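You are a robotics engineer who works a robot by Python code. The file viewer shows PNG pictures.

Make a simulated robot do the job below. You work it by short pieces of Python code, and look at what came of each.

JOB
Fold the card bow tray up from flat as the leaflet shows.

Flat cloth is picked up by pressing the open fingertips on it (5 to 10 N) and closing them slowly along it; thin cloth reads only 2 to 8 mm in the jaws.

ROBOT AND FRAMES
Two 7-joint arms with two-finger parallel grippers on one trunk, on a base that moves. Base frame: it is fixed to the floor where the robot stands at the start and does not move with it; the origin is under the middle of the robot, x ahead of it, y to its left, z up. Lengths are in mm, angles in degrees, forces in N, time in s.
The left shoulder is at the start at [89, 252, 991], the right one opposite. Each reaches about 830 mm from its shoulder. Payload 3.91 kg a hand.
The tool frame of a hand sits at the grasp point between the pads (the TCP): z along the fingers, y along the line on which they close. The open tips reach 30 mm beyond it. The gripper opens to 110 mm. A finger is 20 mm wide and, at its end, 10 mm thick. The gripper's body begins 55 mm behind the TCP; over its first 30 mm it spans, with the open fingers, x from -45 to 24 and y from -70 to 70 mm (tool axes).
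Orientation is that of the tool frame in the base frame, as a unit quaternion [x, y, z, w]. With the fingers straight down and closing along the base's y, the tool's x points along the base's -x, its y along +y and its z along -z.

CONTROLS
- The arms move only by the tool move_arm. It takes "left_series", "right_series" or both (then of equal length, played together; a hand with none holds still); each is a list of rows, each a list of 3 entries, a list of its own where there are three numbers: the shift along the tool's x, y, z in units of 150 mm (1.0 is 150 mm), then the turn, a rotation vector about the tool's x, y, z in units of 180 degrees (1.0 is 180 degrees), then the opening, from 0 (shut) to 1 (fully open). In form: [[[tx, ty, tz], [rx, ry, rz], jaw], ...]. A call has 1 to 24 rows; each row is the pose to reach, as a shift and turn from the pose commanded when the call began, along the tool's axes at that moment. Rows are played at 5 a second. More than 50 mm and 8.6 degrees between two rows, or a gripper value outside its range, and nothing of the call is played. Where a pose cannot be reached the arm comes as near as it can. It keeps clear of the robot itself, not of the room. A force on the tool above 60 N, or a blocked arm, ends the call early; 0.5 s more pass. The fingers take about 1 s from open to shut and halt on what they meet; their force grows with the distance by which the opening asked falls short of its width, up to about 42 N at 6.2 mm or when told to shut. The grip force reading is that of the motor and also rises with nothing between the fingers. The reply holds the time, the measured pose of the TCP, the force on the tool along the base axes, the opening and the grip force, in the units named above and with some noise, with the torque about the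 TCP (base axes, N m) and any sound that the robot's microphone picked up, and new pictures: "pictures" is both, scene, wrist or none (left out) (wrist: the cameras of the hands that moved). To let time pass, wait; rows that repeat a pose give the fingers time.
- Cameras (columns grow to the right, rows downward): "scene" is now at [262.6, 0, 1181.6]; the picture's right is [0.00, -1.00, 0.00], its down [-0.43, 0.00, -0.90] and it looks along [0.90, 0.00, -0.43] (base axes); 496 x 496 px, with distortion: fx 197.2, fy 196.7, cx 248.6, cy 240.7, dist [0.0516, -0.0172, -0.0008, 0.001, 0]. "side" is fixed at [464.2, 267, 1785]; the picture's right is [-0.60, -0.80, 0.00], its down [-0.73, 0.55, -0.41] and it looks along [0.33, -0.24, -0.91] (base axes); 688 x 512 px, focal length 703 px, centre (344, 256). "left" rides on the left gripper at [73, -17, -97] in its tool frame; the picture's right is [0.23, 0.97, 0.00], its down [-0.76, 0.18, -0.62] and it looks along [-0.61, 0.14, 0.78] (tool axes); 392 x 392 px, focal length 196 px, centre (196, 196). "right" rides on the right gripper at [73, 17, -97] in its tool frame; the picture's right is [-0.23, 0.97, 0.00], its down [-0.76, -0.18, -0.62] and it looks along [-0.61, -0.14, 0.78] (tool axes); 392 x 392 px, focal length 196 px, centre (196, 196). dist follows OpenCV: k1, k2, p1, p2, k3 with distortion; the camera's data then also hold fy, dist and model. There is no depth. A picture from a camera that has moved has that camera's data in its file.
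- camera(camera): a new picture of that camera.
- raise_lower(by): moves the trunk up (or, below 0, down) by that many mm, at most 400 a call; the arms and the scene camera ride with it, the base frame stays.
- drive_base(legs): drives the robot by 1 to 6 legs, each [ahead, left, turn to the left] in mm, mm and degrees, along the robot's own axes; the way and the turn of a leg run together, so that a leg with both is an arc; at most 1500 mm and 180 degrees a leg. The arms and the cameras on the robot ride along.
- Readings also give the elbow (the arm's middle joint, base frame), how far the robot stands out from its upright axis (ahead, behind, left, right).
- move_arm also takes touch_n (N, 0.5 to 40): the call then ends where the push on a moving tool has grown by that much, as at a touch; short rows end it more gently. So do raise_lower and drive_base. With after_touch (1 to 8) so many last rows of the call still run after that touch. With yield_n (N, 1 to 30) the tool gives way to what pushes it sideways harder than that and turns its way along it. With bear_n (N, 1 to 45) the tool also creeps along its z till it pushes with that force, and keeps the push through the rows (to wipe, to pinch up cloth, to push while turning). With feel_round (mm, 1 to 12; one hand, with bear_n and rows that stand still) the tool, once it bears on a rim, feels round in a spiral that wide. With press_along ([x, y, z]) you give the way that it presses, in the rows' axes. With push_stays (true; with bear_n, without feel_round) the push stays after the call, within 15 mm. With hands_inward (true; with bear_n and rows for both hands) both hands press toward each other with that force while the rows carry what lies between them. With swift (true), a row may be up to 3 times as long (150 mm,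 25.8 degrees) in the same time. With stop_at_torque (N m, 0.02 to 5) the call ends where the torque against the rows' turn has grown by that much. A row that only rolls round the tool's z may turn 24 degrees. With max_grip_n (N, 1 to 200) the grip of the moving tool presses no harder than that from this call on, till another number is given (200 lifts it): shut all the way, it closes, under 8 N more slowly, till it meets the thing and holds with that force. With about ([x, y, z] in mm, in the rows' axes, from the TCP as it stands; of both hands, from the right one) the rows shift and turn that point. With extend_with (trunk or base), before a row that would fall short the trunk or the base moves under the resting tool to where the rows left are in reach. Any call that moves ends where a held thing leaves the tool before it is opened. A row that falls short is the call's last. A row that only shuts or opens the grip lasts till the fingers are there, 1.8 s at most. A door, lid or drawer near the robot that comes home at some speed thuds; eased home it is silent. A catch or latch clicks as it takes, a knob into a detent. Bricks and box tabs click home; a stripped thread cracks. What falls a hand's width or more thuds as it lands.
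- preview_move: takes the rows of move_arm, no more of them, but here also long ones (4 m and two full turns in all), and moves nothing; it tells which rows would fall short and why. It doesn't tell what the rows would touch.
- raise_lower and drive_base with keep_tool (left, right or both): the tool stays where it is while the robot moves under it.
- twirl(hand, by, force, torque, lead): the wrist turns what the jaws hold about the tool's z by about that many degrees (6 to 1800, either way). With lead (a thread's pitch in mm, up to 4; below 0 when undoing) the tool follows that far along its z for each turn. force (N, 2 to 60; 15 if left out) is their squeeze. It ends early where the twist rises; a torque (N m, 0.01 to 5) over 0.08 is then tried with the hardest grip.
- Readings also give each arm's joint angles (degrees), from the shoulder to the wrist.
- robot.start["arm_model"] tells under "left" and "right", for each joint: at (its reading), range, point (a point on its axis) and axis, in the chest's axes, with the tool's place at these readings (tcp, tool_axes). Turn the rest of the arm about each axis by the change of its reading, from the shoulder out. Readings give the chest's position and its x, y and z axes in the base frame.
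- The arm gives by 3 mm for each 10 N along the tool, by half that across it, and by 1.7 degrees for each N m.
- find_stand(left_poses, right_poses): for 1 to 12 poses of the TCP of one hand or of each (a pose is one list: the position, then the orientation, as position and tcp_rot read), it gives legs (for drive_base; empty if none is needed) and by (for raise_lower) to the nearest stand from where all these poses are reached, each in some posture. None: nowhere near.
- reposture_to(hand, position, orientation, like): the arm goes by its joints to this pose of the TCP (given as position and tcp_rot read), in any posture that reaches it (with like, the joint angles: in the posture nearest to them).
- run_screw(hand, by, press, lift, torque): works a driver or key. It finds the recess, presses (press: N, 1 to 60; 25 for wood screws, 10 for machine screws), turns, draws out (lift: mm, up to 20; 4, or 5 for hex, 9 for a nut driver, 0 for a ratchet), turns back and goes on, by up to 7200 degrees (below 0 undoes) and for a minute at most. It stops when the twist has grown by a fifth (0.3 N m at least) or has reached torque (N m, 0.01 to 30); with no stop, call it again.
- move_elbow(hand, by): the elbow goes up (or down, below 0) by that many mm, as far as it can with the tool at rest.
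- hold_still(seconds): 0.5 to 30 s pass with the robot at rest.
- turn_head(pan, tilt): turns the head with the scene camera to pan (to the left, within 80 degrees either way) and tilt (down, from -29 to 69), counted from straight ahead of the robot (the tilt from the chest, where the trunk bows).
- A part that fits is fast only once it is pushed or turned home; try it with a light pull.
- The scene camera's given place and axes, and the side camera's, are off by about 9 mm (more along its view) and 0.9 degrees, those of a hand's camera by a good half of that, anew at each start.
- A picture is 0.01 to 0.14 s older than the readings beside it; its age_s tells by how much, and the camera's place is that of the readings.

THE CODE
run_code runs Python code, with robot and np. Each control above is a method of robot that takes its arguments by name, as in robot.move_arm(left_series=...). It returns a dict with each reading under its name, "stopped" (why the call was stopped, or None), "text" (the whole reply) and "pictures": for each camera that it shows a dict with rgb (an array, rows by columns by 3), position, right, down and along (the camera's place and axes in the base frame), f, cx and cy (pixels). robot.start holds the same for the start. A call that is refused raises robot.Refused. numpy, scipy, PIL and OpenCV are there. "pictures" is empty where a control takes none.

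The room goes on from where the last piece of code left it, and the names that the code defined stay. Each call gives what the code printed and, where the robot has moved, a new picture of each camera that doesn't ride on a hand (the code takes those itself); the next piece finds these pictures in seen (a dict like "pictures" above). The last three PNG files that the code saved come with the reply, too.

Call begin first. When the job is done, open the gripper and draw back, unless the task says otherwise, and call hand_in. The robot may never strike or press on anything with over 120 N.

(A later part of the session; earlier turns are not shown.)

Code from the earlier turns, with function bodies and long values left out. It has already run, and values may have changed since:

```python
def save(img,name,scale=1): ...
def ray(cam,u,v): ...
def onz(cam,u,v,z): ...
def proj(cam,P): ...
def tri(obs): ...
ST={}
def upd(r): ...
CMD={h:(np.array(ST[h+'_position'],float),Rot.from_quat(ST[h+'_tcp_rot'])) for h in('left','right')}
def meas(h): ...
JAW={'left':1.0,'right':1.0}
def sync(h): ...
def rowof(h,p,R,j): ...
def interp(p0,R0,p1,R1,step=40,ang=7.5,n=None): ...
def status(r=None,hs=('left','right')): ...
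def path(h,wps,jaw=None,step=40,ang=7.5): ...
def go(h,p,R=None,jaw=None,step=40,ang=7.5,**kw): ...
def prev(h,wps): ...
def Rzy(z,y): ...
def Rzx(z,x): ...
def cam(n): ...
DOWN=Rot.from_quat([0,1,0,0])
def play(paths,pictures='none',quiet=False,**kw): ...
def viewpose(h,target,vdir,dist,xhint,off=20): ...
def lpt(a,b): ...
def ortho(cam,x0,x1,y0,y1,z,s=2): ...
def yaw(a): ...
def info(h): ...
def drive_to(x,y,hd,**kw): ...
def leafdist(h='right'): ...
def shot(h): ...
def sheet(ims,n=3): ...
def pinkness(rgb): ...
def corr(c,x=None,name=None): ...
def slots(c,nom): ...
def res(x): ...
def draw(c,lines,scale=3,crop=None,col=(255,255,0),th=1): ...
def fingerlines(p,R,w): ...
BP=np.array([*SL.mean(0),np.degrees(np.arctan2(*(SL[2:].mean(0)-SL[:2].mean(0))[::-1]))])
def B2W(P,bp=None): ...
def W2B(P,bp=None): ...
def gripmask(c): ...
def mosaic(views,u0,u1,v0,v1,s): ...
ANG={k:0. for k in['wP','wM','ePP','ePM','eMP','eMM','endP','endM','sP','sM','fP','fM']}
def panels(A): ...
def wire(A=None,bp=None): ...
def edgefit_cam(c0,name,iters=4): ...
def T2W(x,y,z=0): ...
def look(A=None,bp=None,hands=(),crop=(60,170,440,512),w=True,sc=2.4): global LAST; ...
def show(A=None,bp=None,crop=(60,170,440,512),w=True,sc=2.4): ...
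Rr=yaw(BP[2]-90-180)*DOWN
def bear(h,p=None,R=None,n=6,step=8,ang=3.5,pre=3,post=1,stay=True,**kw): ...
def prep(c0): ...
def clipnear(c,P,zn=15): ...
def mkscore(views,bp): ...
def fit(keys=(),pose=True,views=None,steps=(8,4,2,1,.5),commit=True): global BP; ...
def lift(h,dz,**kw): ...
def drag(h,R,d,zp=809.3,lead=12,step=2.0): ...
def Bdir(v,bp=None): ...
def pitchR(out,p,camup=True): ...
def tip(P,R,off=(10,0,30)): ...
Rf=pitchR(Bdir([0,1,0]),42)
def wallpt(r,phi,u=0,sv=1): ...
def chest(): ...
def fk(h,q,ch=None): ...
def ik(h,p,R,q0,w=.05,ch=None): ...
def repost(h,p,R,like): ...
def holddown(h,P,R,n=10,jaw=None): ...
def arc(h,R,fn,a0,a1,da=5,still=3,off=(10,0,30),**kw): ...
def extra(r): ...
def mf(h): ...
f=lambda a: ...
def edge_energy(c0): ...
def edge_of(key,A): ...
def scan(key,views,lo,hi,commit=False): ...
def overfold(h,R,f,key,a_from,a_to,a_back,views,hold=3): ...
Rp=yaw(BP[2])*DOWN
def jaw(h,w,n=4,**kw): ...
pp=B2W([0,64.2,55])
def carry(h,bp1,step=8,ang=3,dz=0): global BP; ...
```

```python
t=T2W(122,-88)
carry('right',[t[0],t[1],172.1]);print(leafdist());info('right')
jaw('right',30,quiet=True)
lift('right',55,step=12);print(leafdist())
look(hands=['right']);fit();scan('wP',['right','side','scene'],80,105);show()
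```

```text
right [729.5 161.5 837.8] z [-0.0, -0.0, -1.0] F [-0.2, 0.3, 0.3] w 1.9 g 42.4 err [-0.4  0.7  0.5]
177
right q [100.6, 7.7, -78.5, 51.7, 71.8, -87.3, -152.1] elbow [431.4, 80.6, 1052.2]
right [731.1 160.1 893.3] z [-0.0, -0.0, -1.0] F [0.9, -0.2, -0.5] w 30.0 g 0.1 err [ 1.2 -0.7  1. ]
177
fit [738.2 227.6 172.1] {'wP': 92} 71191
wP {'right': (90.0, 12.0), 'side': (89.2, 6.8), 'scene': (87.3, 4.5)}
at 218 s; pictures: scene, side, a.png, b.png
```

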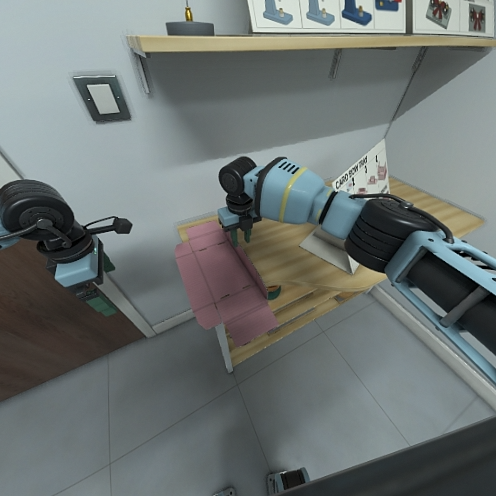

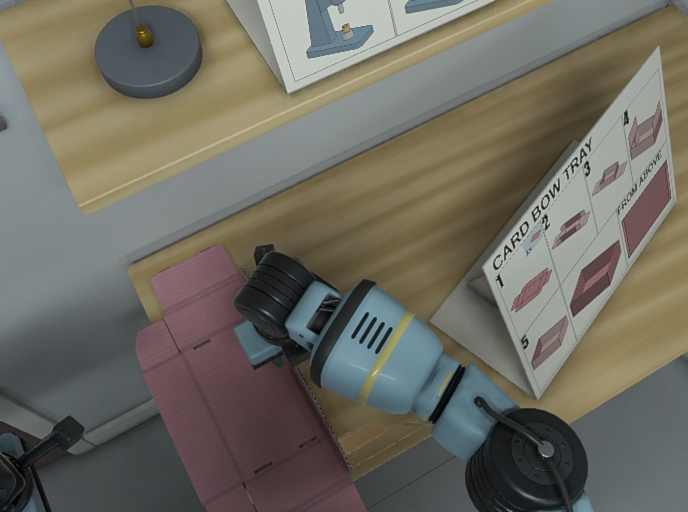

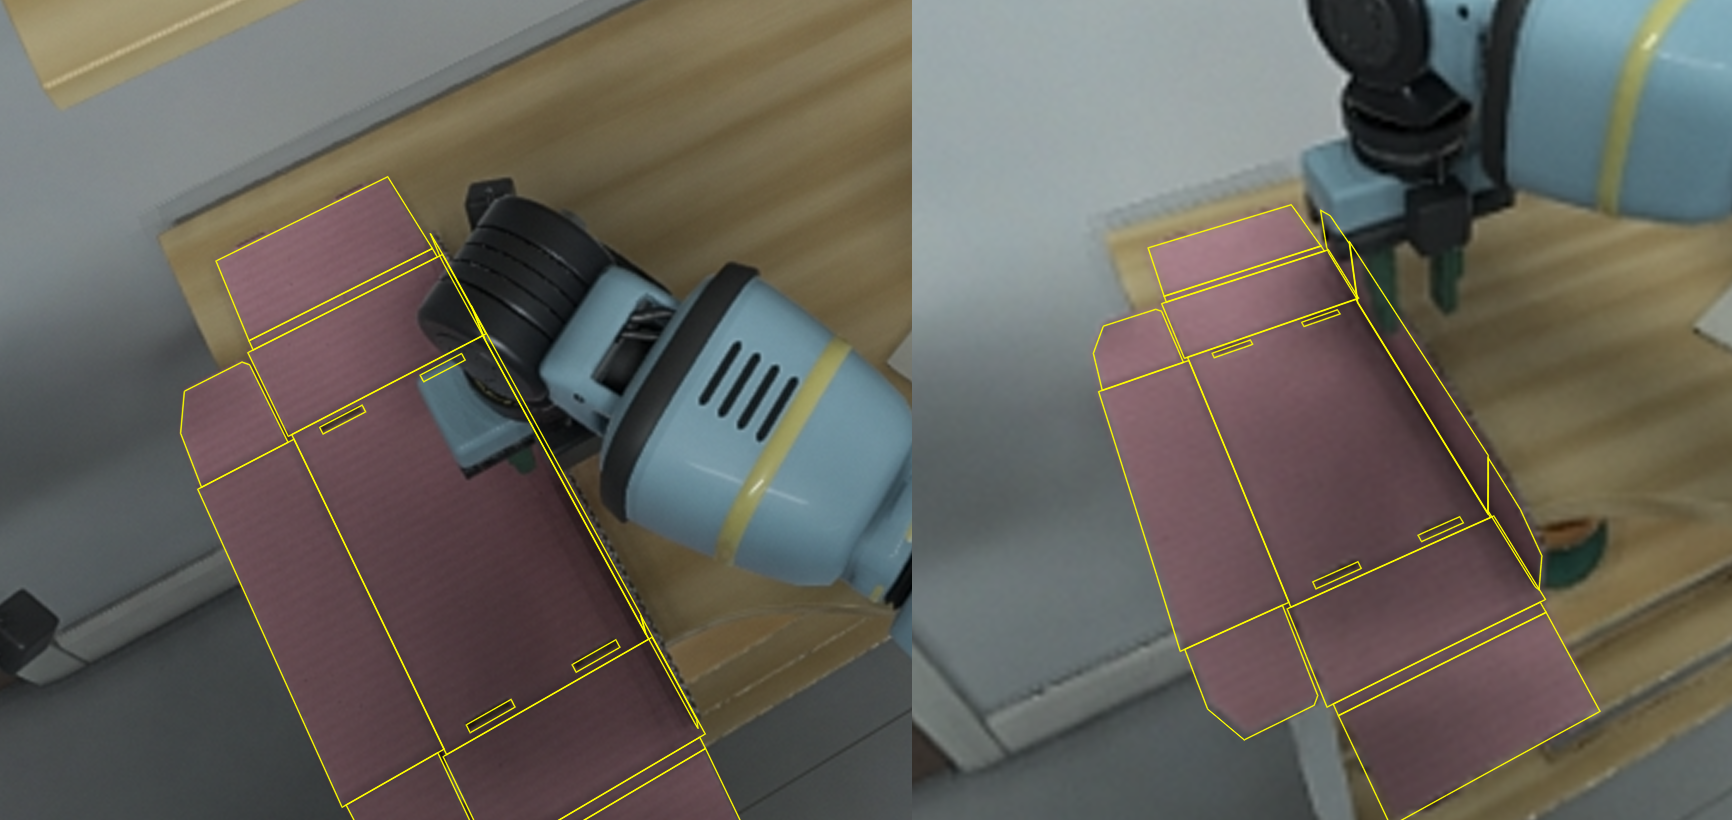

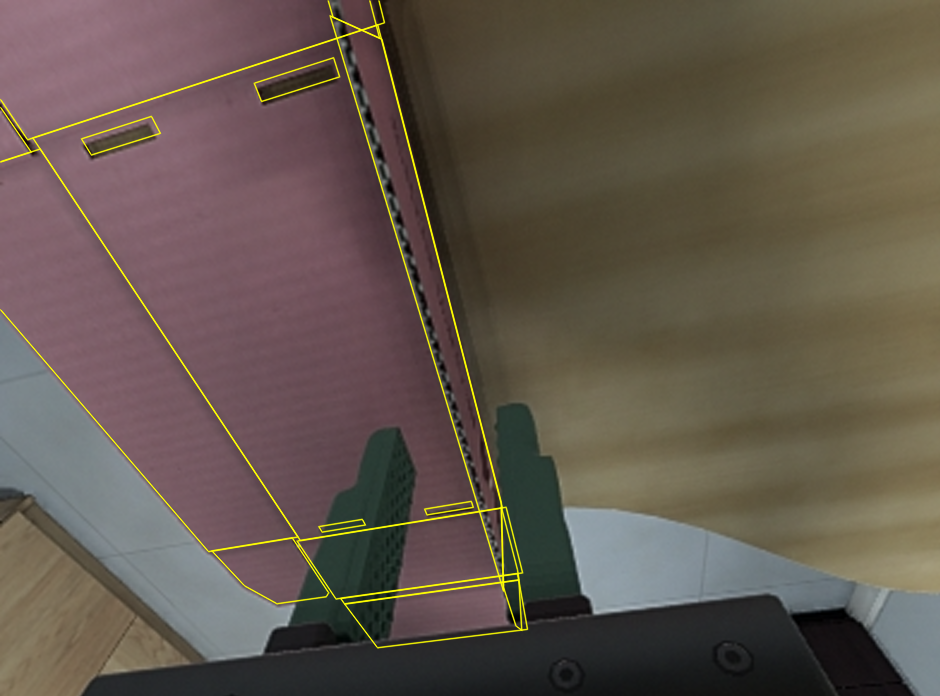

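```python
ANG['wP']=89.5
Rh=yaw(BP[2]-90)*DOWN
hold=B2W([0,18,30])
go('right',hold+[0,0,80],Rh,jaw=1.0);info('right');print(leafdist())
holddown('right',hold,Rh,17);print(leafdist())
Rl=pitchR(Bdir([0,-1,0]),42)
fM=lambda a,r=52:wallpt(r,a,0,-1)
prev('left',[(tip(B2W([0,-190,60]),Rl),Rl),(tip(B2W([0,-160,-28]),Rl),Rl),(tip(fM(-27,54),Rl),Rl),(tip(fM(45),Rl),Rl),(tip(fM(133),Rl),Rl)])
q=np.array(ST['left_joint angles'])
for P in(B2W([0,-190,60]),fM(-27),fM(45),fM(133)): print(ik('left',tip(P,Rl),Rl,q))
```

```text
right [735.8 211.3 893.9] z [0.0, -0.0, -1.0] F [-0.1, 0.2, -0.2] w 109.9 g 0.1 err [0.  1.6 1.6]
right q [102.6, 3.0, -71.6, 54.1, 68.1, -95.5, -56.5] elbow [446.9, 102.6, 1062.9]
207
right [735.8 209.5 812.6] z [0.0, -0.0, -1.0] F [0.4, -2.4, 14.6] w 109.9 g 0.0 err [ 0.  -0.2  8.6]
[-0.02, 0.25, -0.01]
216
every row is in reach
(array([ 91.8,  52.3, -81.3,  90.4, -65.7,  45. , -57.2]), np.float64(0.11404941355349099), array([ 615.3,  831.7, 1047.9]))
(array([ 83.9,  37.2, -80.1,  77.3, -72.1,  39.9, -58.7]), np.float64(0.13114593984604964), array([620.4, 756.6, 990.6]))
(array([ 90.9,  39.6, -82.2,  84.1, -73.7,  41.4, -49.4]), np.float64(0.10174294349183119), array([ 633.1,  763.7, 1023.5]))
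(array([ 92.6,  29. , -83.1,  77.5, -78.2,  40.4, -43.4]), np.float64(0.09209976334299678), array([ 641. ,  702.5, 1018.2]))
at 226 s; pictures: scene, side
```

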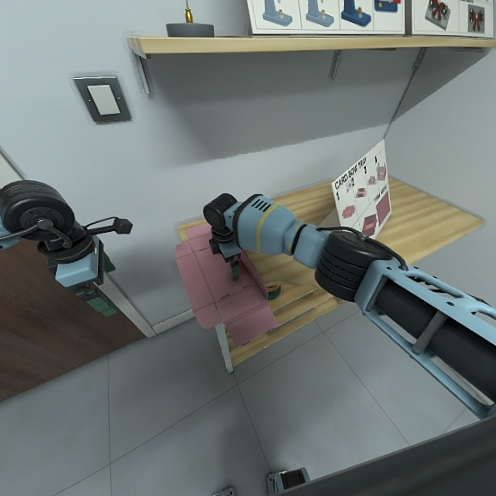

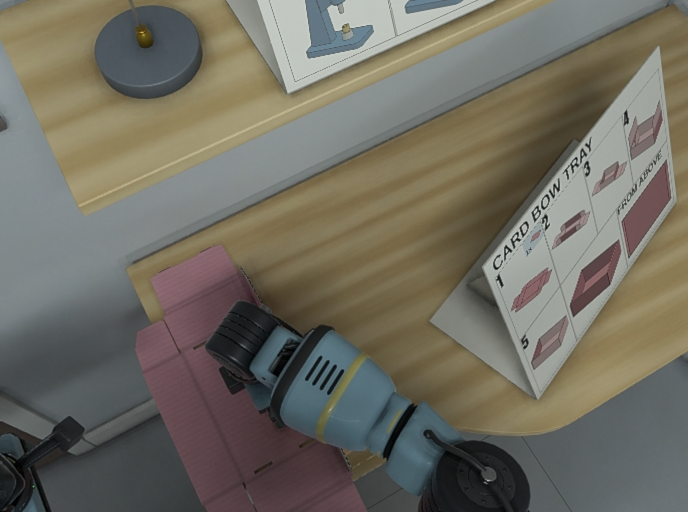

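```python
go('left',tip(B2W([0,-190,60]),Rl),Rl,jaw=0)
go('left',tip(B2W([0,-160,-28]),Rl),Rl,step=20)
go('left',tip(fM(-27,54),Rl),Rl,step=10)
look(hands=['left','right']);fit()
prev_a=-27
for a in(-5,25,50):
    r=arc('left',Rl,lambda a:fM(a,49),prev_a,a,da=4);prev_a=a
    print(a,mf('left'),mf('right'),r['stopped'])
    if r['stopped'] or np.linalg.norm(mf('left'))>12: break
ANG['wM']=50
look(hands=['left','right']);scan('wM',['left','side','scene'],35,65,commit=True);fit();show()
```

```text
left [768.7 445.7 857.5] z [-0.1, -0.74, -0.67] F [0.6, -0.1, -0.6] w 0.0 g 30.5 err [0.4 1.2 2.6]
left [764.2 416.9 768.9] z [-0.1, -0.74, -0.67] F [-0.3, -0.5, 0.5] w 0.0 g 31.1 err [-0.   2.1  2. ]
left [757.8 371.1 771.7] z [-0.1, -0.74, -0.67] F [-0.2, 0.2, 0.2] w 0.0 g 31.4 err [-0.1  1.8  2.4]
fit [739.7 227.1 172.1] {'wP': 90} 98347
-5 [-0.6 -0.3 -2.1] [ 0.1  2.4 14.9] None
25 [-0.2 -1.1 -4.5] [ 0.9  3.  16. ] None
50 [ 0.3 -4.1 -3.5] [ 0.2  2.5 14.9] None
wM {'left': (51.2, 10.6), 'side': (50.8, 8.5), 'scene': (50.3, 8.1)}
fit [739.2 225.6 172.1] {'wP': 90, 'wM': 51} 88780
at 238 s; pictures: scene, side, a.png, b.png
```

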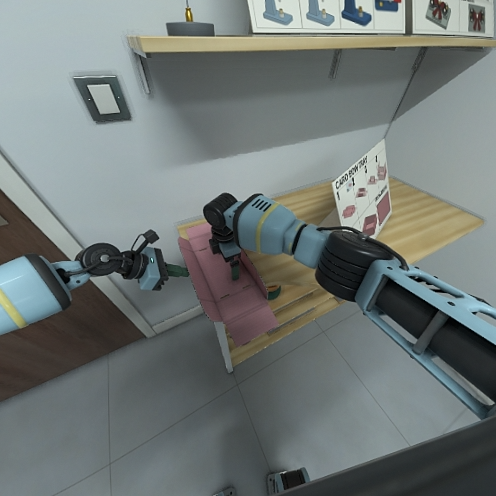

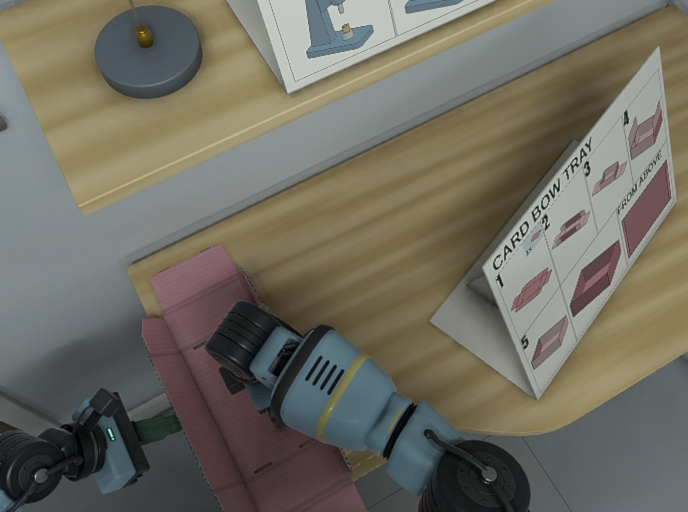

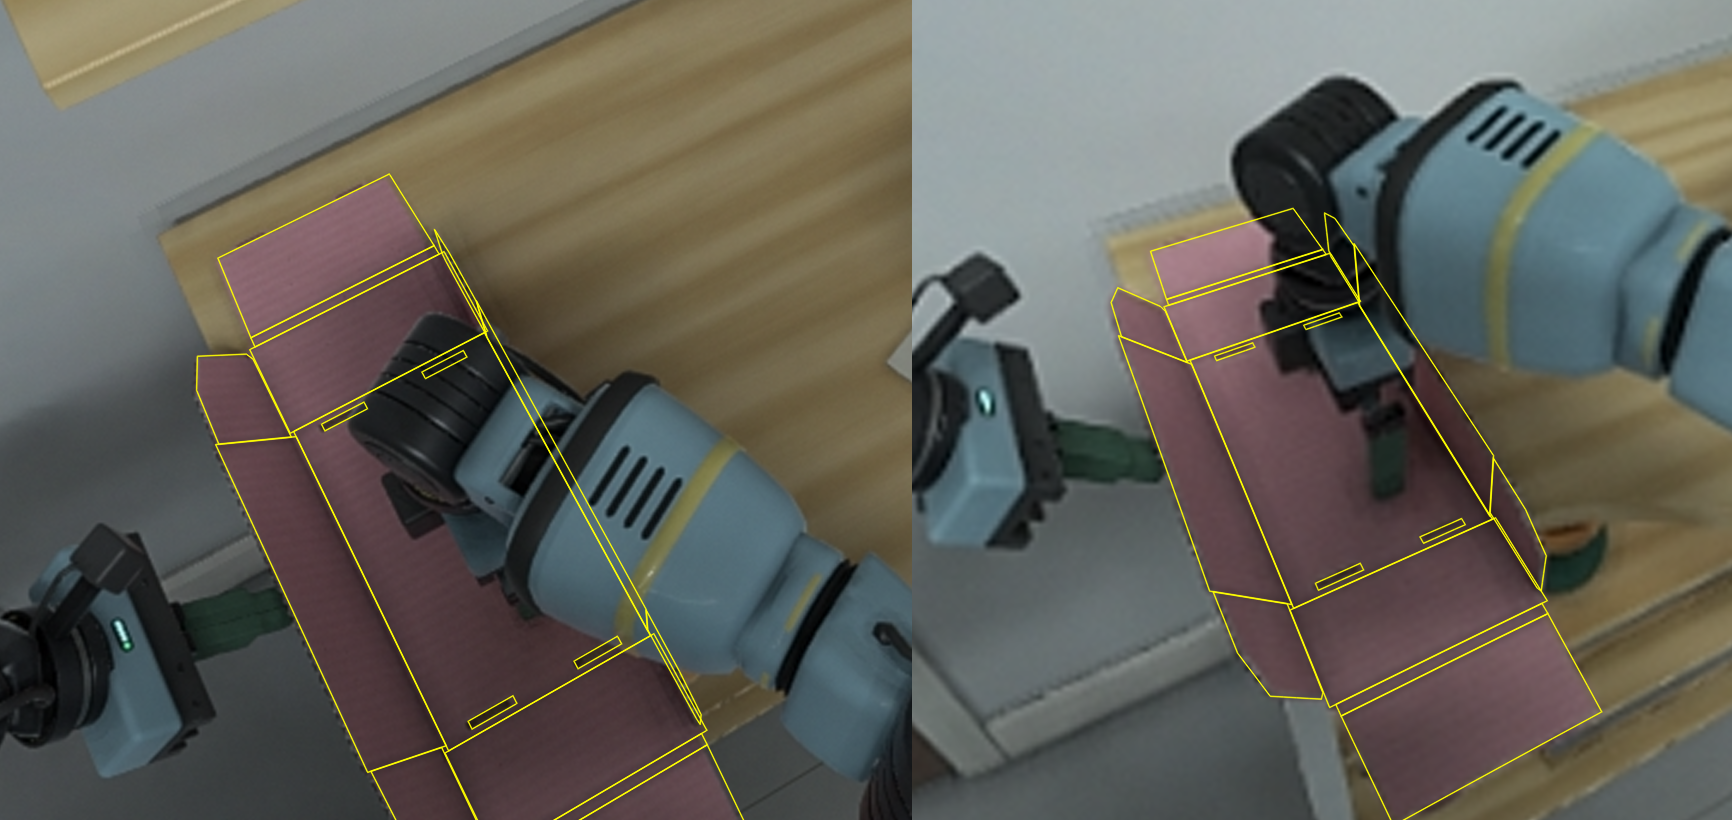

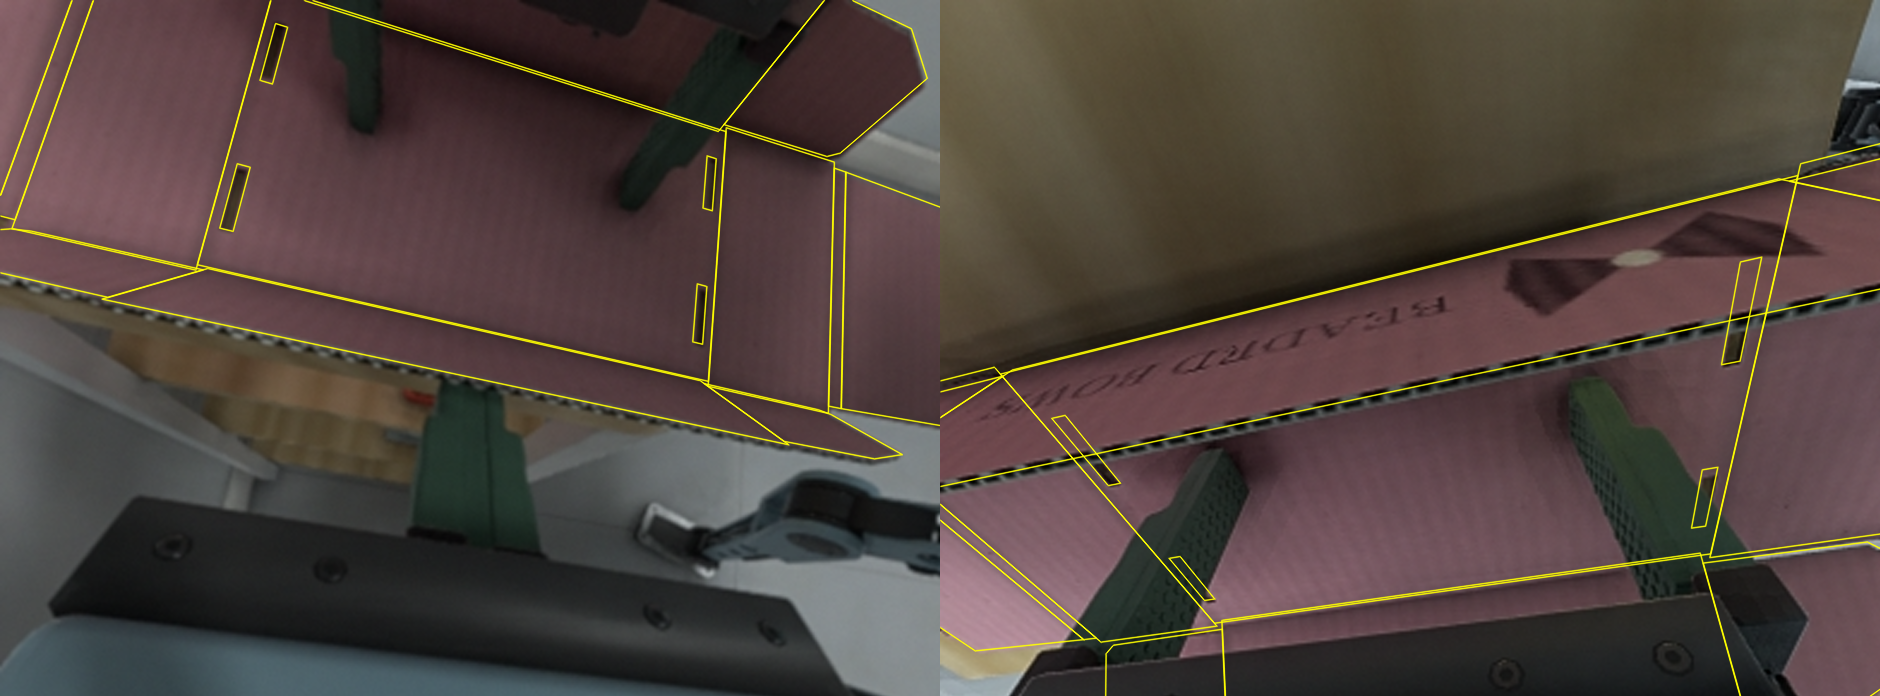

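```python
BP=np.array([739.5,226.8,172.1])
overfold('left',Rl,fM,'wM',50,130,72,['left','side','scene'])
```

```text
at 130 [ 0.4 -4.   2. ] None
wM {'left': (128.5, 3.7), 'side': (126.7, 4.9), 'scene': (125.5, 3.4)}
wM {'left': (86.8, 11.0), 'side': (86.5, 11.2), 'scene': (86.3, 7.4)}
at 247 s; pictures: scene, side, a.png, b.png
```

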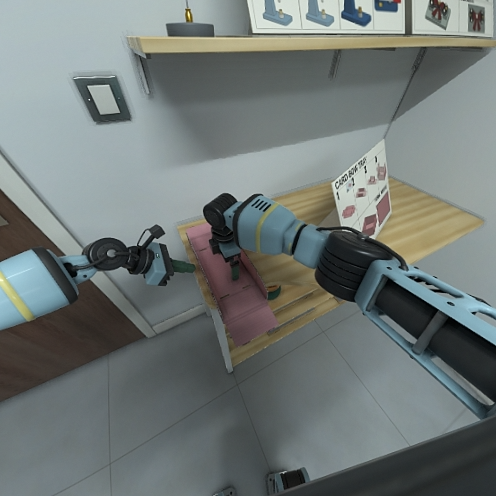

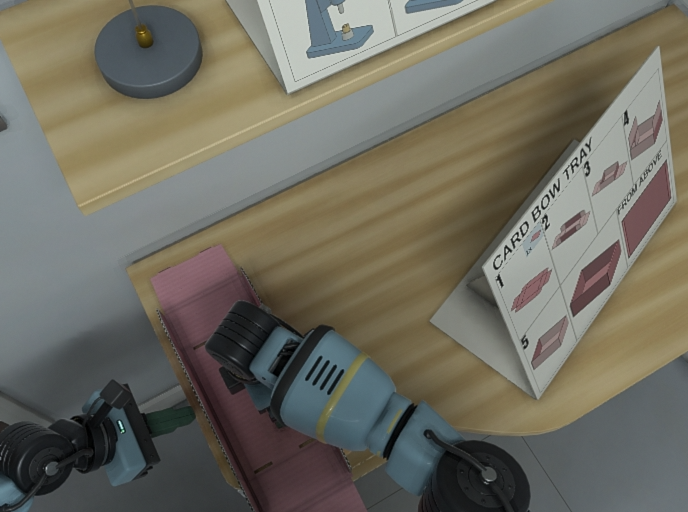

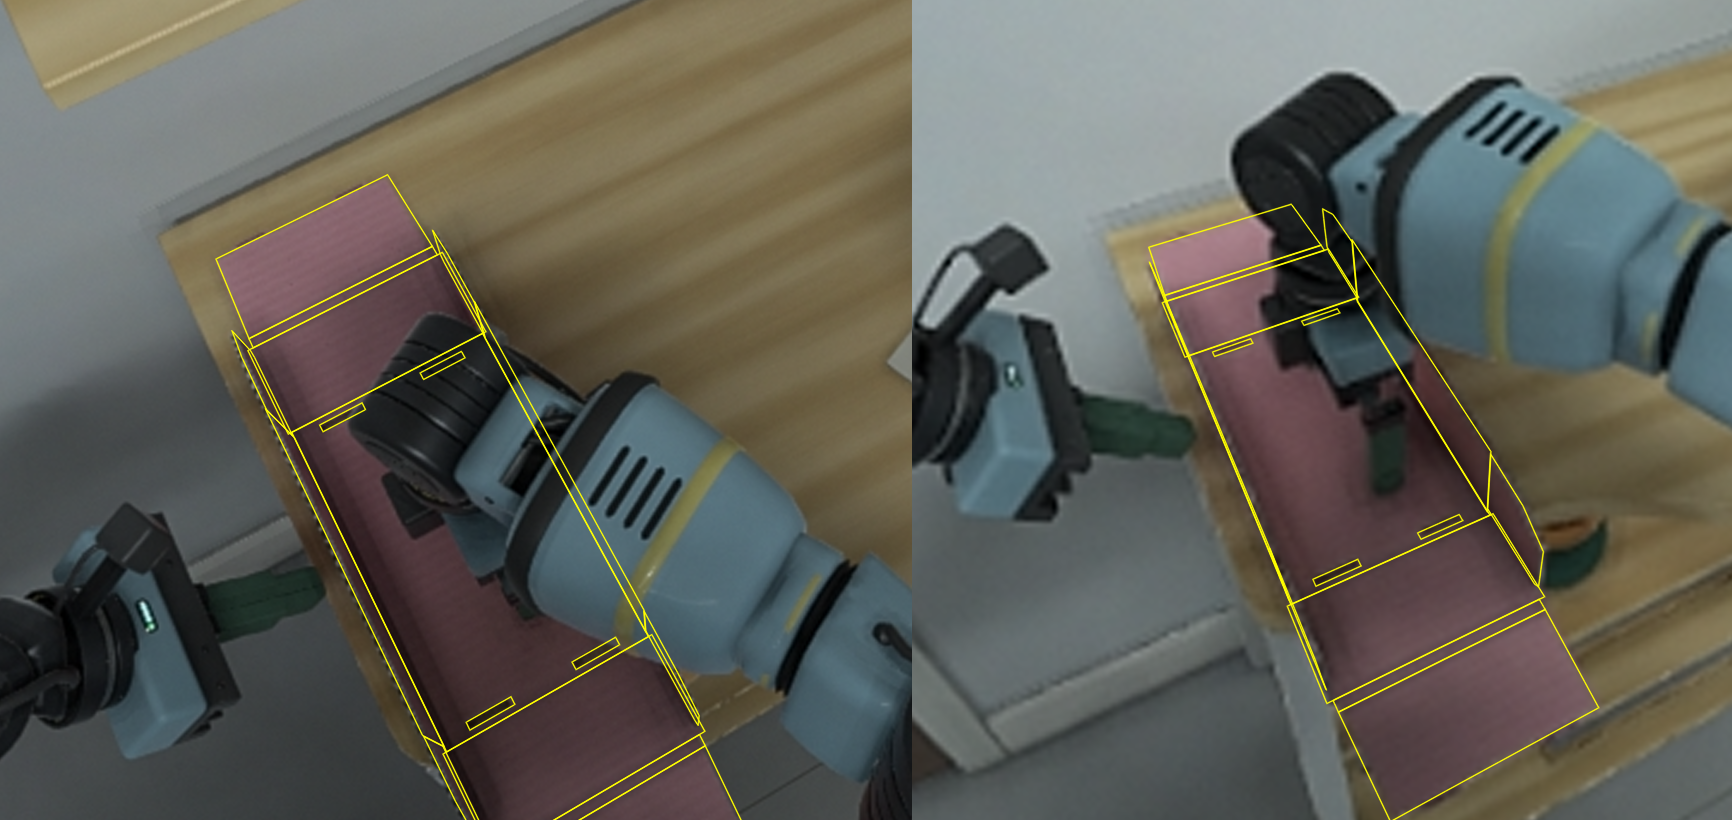

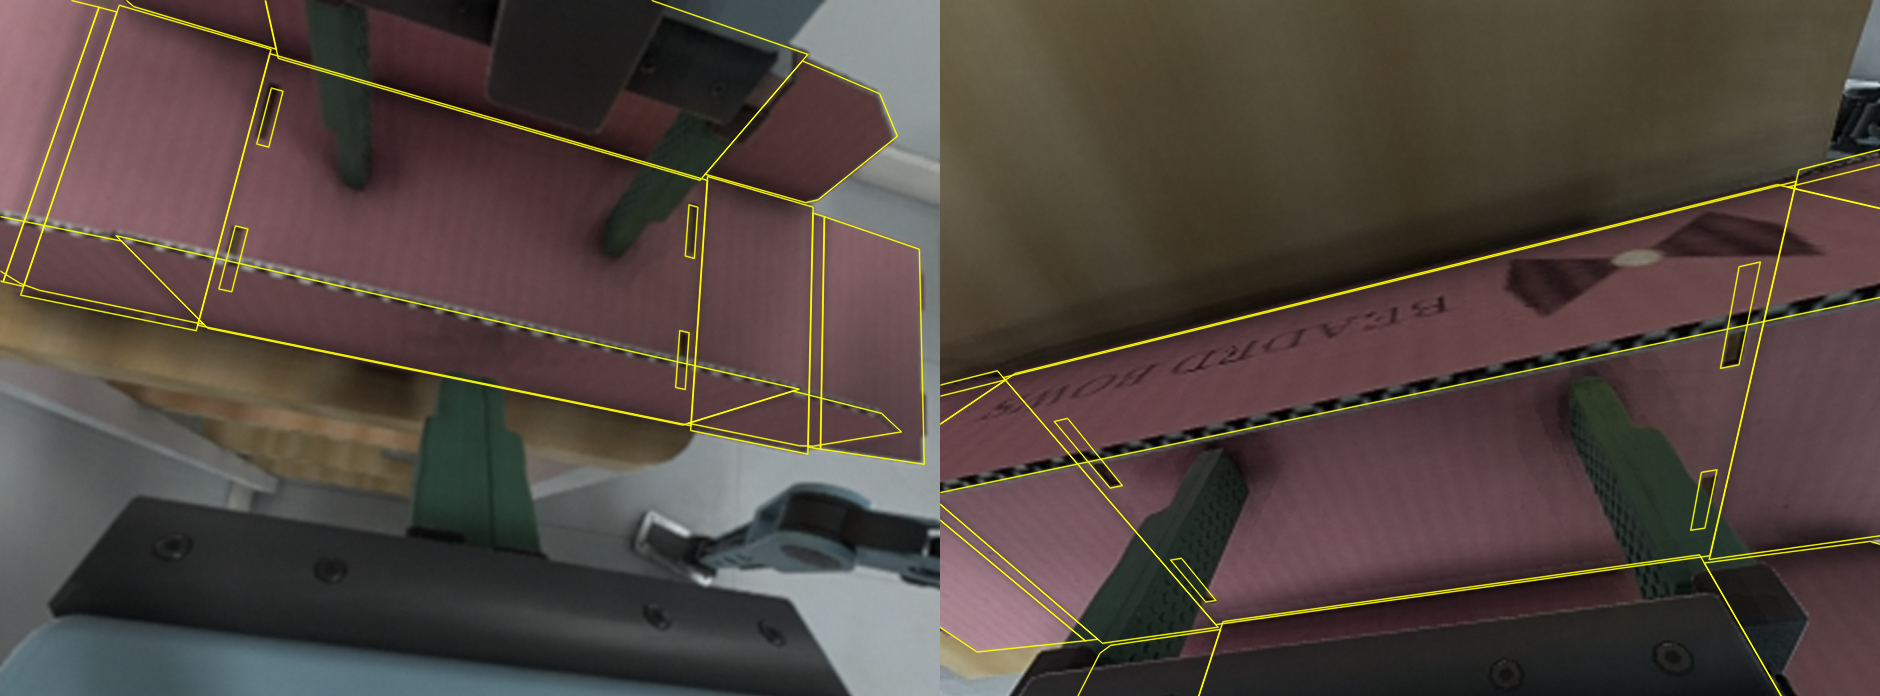

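```python
overfold('left',Rl,fM,'wM',72,135,72,['left','side','scene'])
scan('wP',['right','side','scene'],80,100)
```

```text
at 135 [ 0.3 -3.8  5.8] None
wM {'left': (130.5, 2.6), 'side': (130.5, 4.1), 'scene': (128.7, 3.1)}
wM {'left': (95.5, 10.2), 'side': (94.3, 11.2), 'scene': (95.3, 5.7)}
wP {'right': (89.2, 9.0), 'side': (82.4, 5.8), 'scene': (87.8, 8.3)}
at 255 s; pictures: scene, side, a.png, b.png
```

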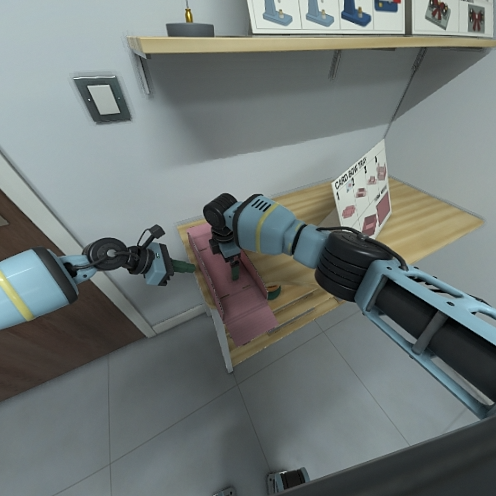

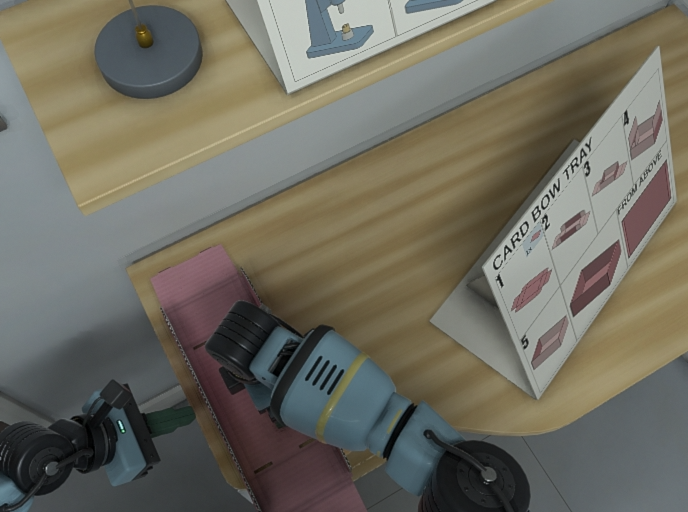

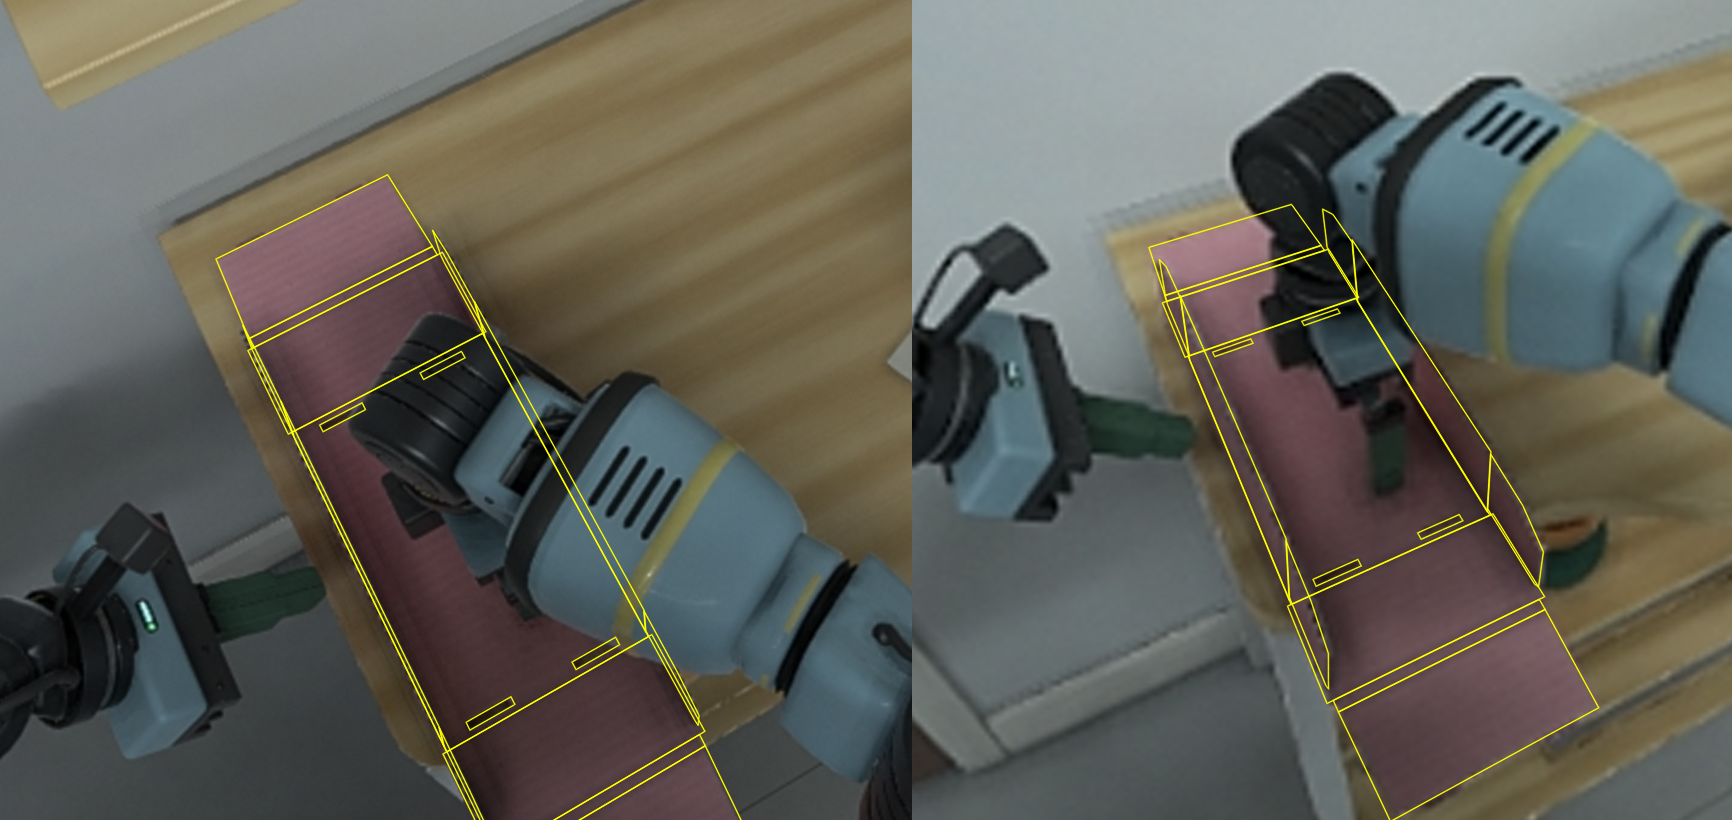

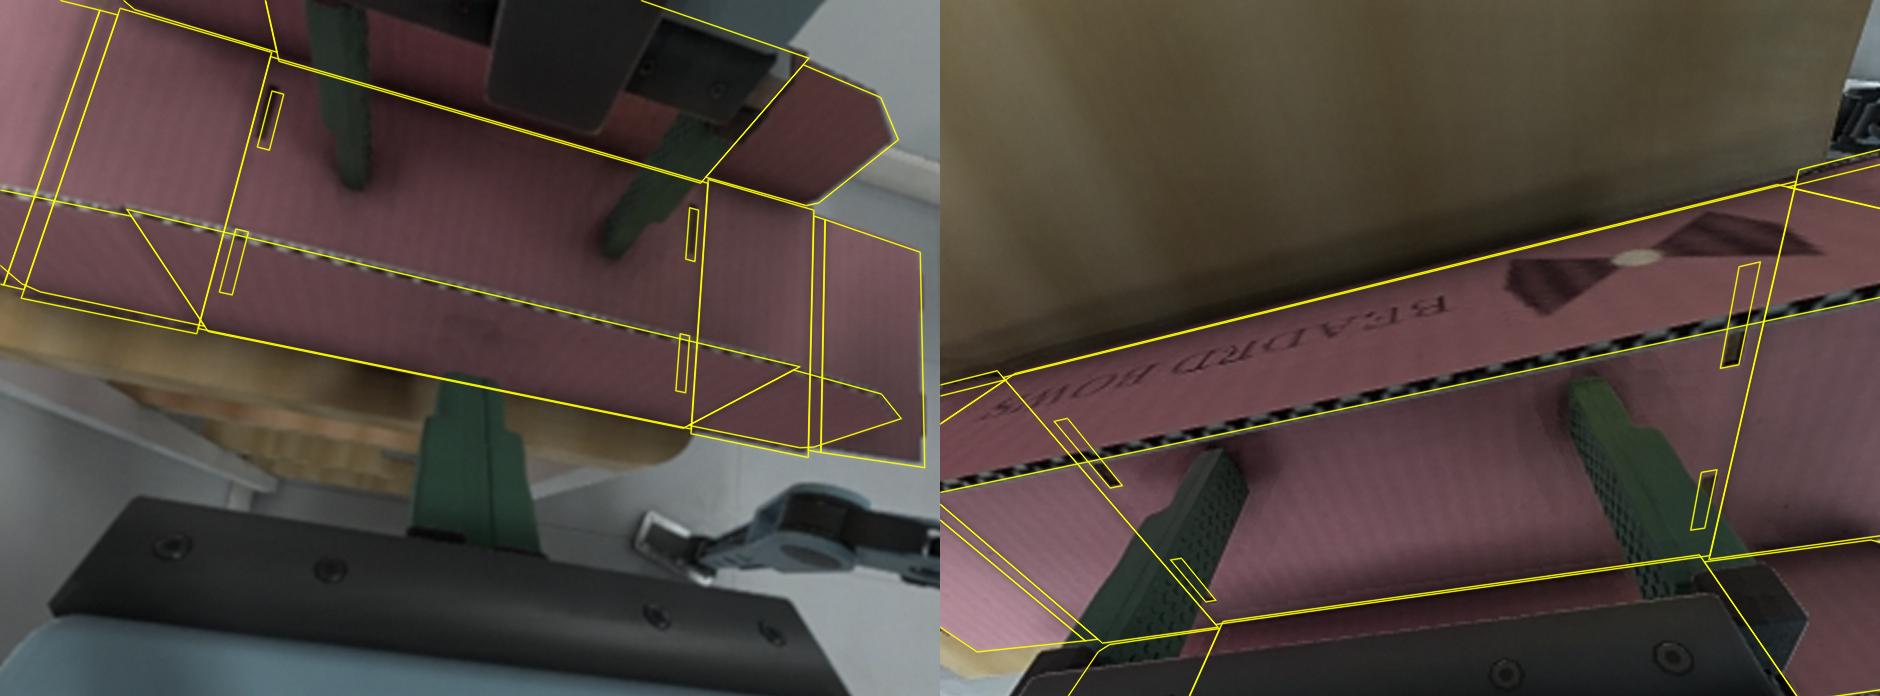

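```python
ANG['wM']=94.5
Rk=pitchR(Bdir([0,-1,0]),62)
lo=(-10,0,30)
def hook_in(u=50):
    play({'left':path('left',[(tip(B2W([u,-105,74]),Rk,lo),Rk),(tip(B2W([u,-50,73]),Rk,lo),Rk),(tip(B2W([u,-48,52]),Rk,lo),Rk)],step=12)})
fH=lambda a:wallpt(63,a+1,50,-1)
go('left',CMD['left'][0]+Bdir([0,-20,25]),quiet=True)
hook_in()
def pull(a):
    arc('left',Rk,fH,101,a,da=3,off=(-10,0,18));print(a,mf('left'))
    look(hands=['left']);scan('wM',['left','side','scene'],a-10,a+10)
    arc('left',Rk,fH,a,101,da=3,off=(-10,0,18))
    look(hands=['left','right']);scan('wM',['left','side','scene'],80,100,commit=True)
pull(80);show()
```

```text
left [698.7 285.6 868. ] z [-0.06, -0.46, -0.88] F [0.3, -0.4, 0.0] w 0.0 g 30.6 err [ 1.4 -0.8  2.5]
80 [0.1 0.4 0.5]
wM {'left': (79.3, 8.2), 'side': (78.1, 6.7), 'scene': (73.6, 10.6)}
wM {'left': (83.0, 8.6), 'side': (82.0, 9.0), 'scene': (96.8, 8.8)}
at 262 s; pictures: scene, side, a.png, b.png
```

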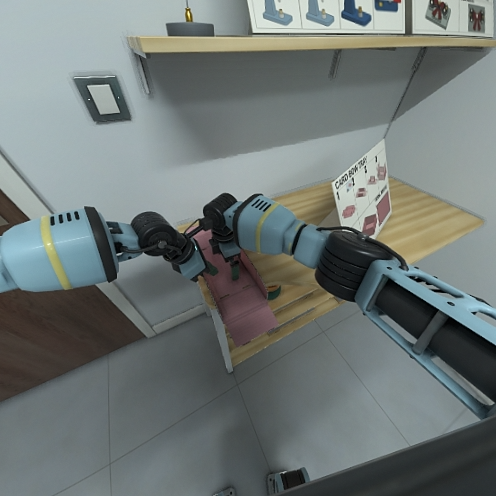

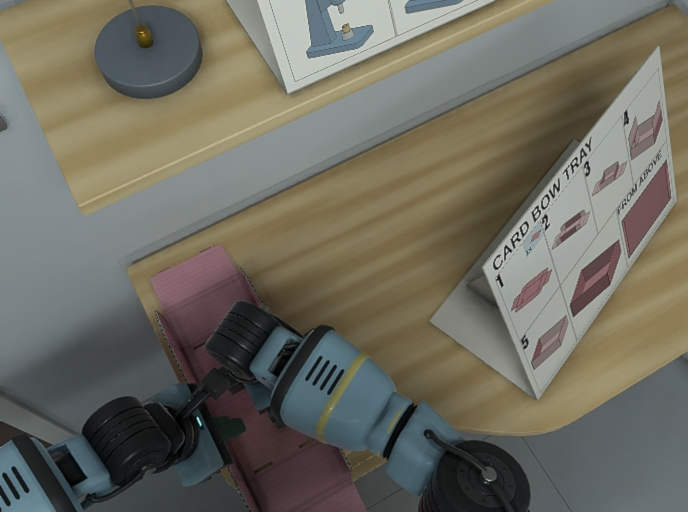

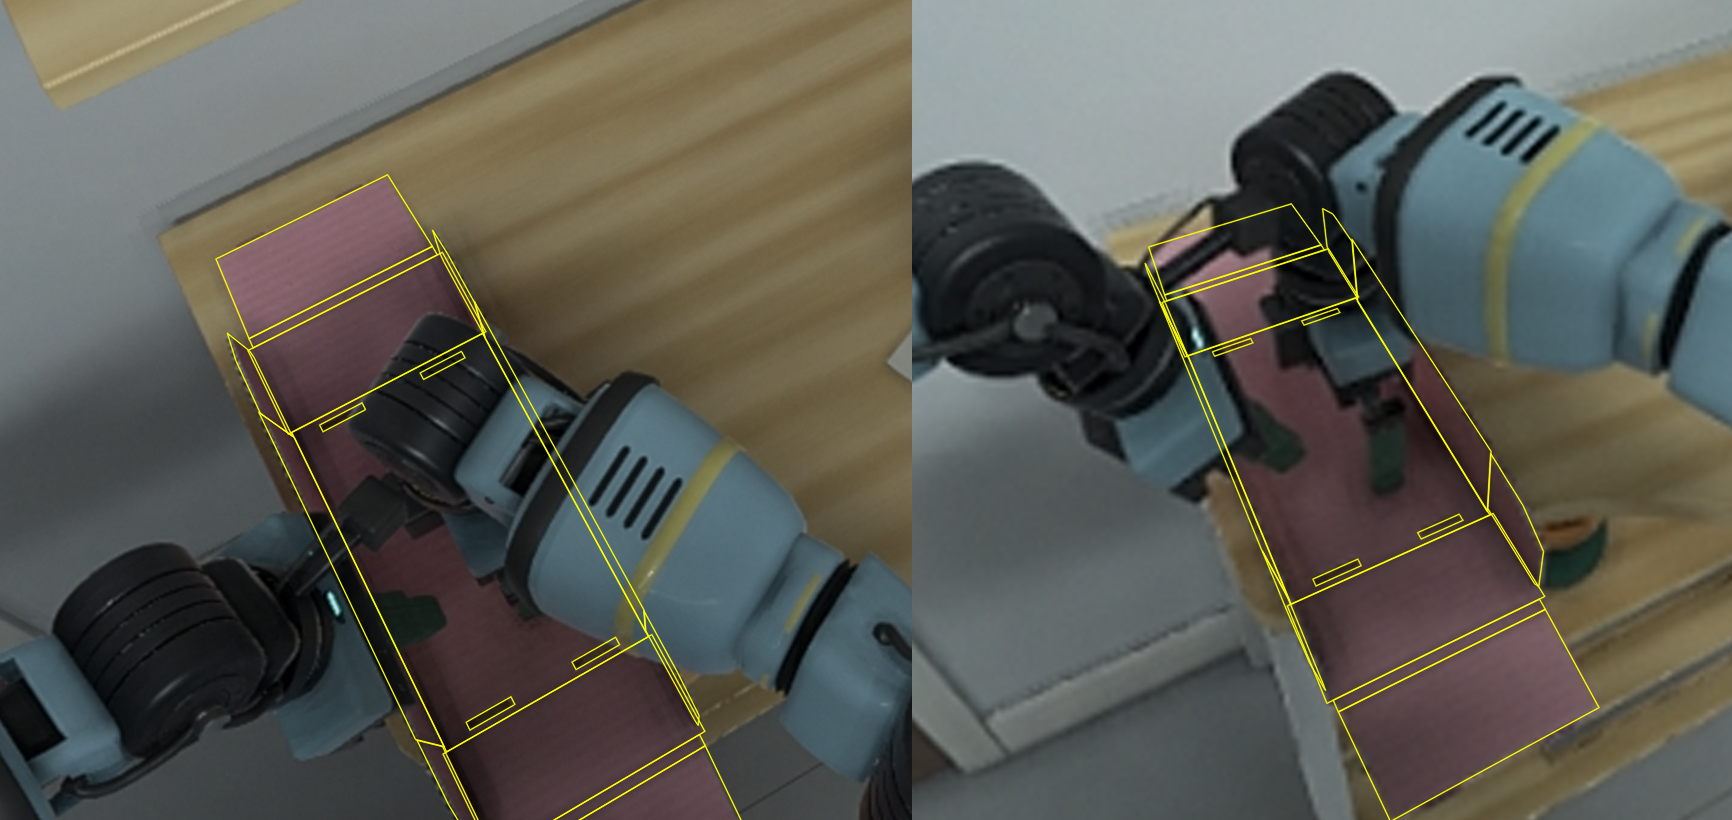

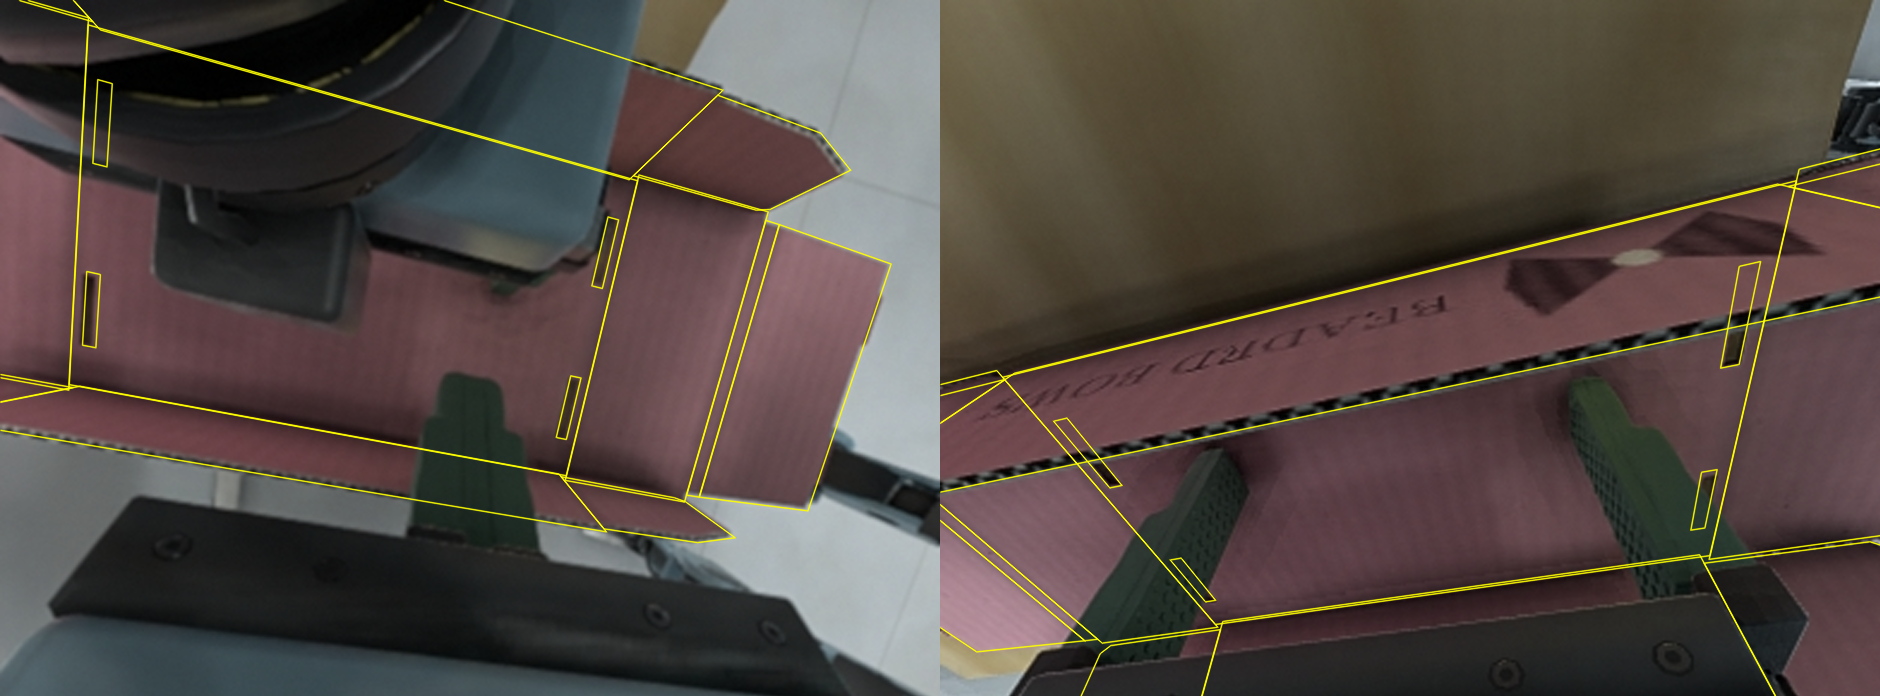

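```python
play({'left':path('left',[(tip(B2W([50,-52,74]),Rk,lo),Rk),(tip(B2W([50,-115,76]),Rk,lo),Rk),(tip(fM(66),Rl),Rl)],step=12)})
for a in(90,96):
    r=arc('left',Rl,fM,70,a,da=3);print('at',a,mf('left'))
    look(hands=['left']);scan('wM',['left','side'],a-10,a+10)
    r=arc('left',Rl,fM,a,70,da=4)
    look(hands=['left']);scan('wM',['left','side','scene'],78,100,commit=True)
    if ANG['wM']>87.5: break
show()
```

```text
left [756.8 342.1 843. ] z [-0.1, -0.74, -0.67] F [0.2, 0.3, -0.1] w 0.0 g 30.9 err [1.3 0.3 1.7]
at 90 [-0.1 -0.  -0.1]
wM {'left': (90.3, 10.4), 'side': (90.8, 11.4)}
wM {'left': (90.8, 10.4), 'side': (91.0, 11.4), 'scene': (88.1, 5.4)}
at 269 s; pictures: scene, side, a.png, b.png
```

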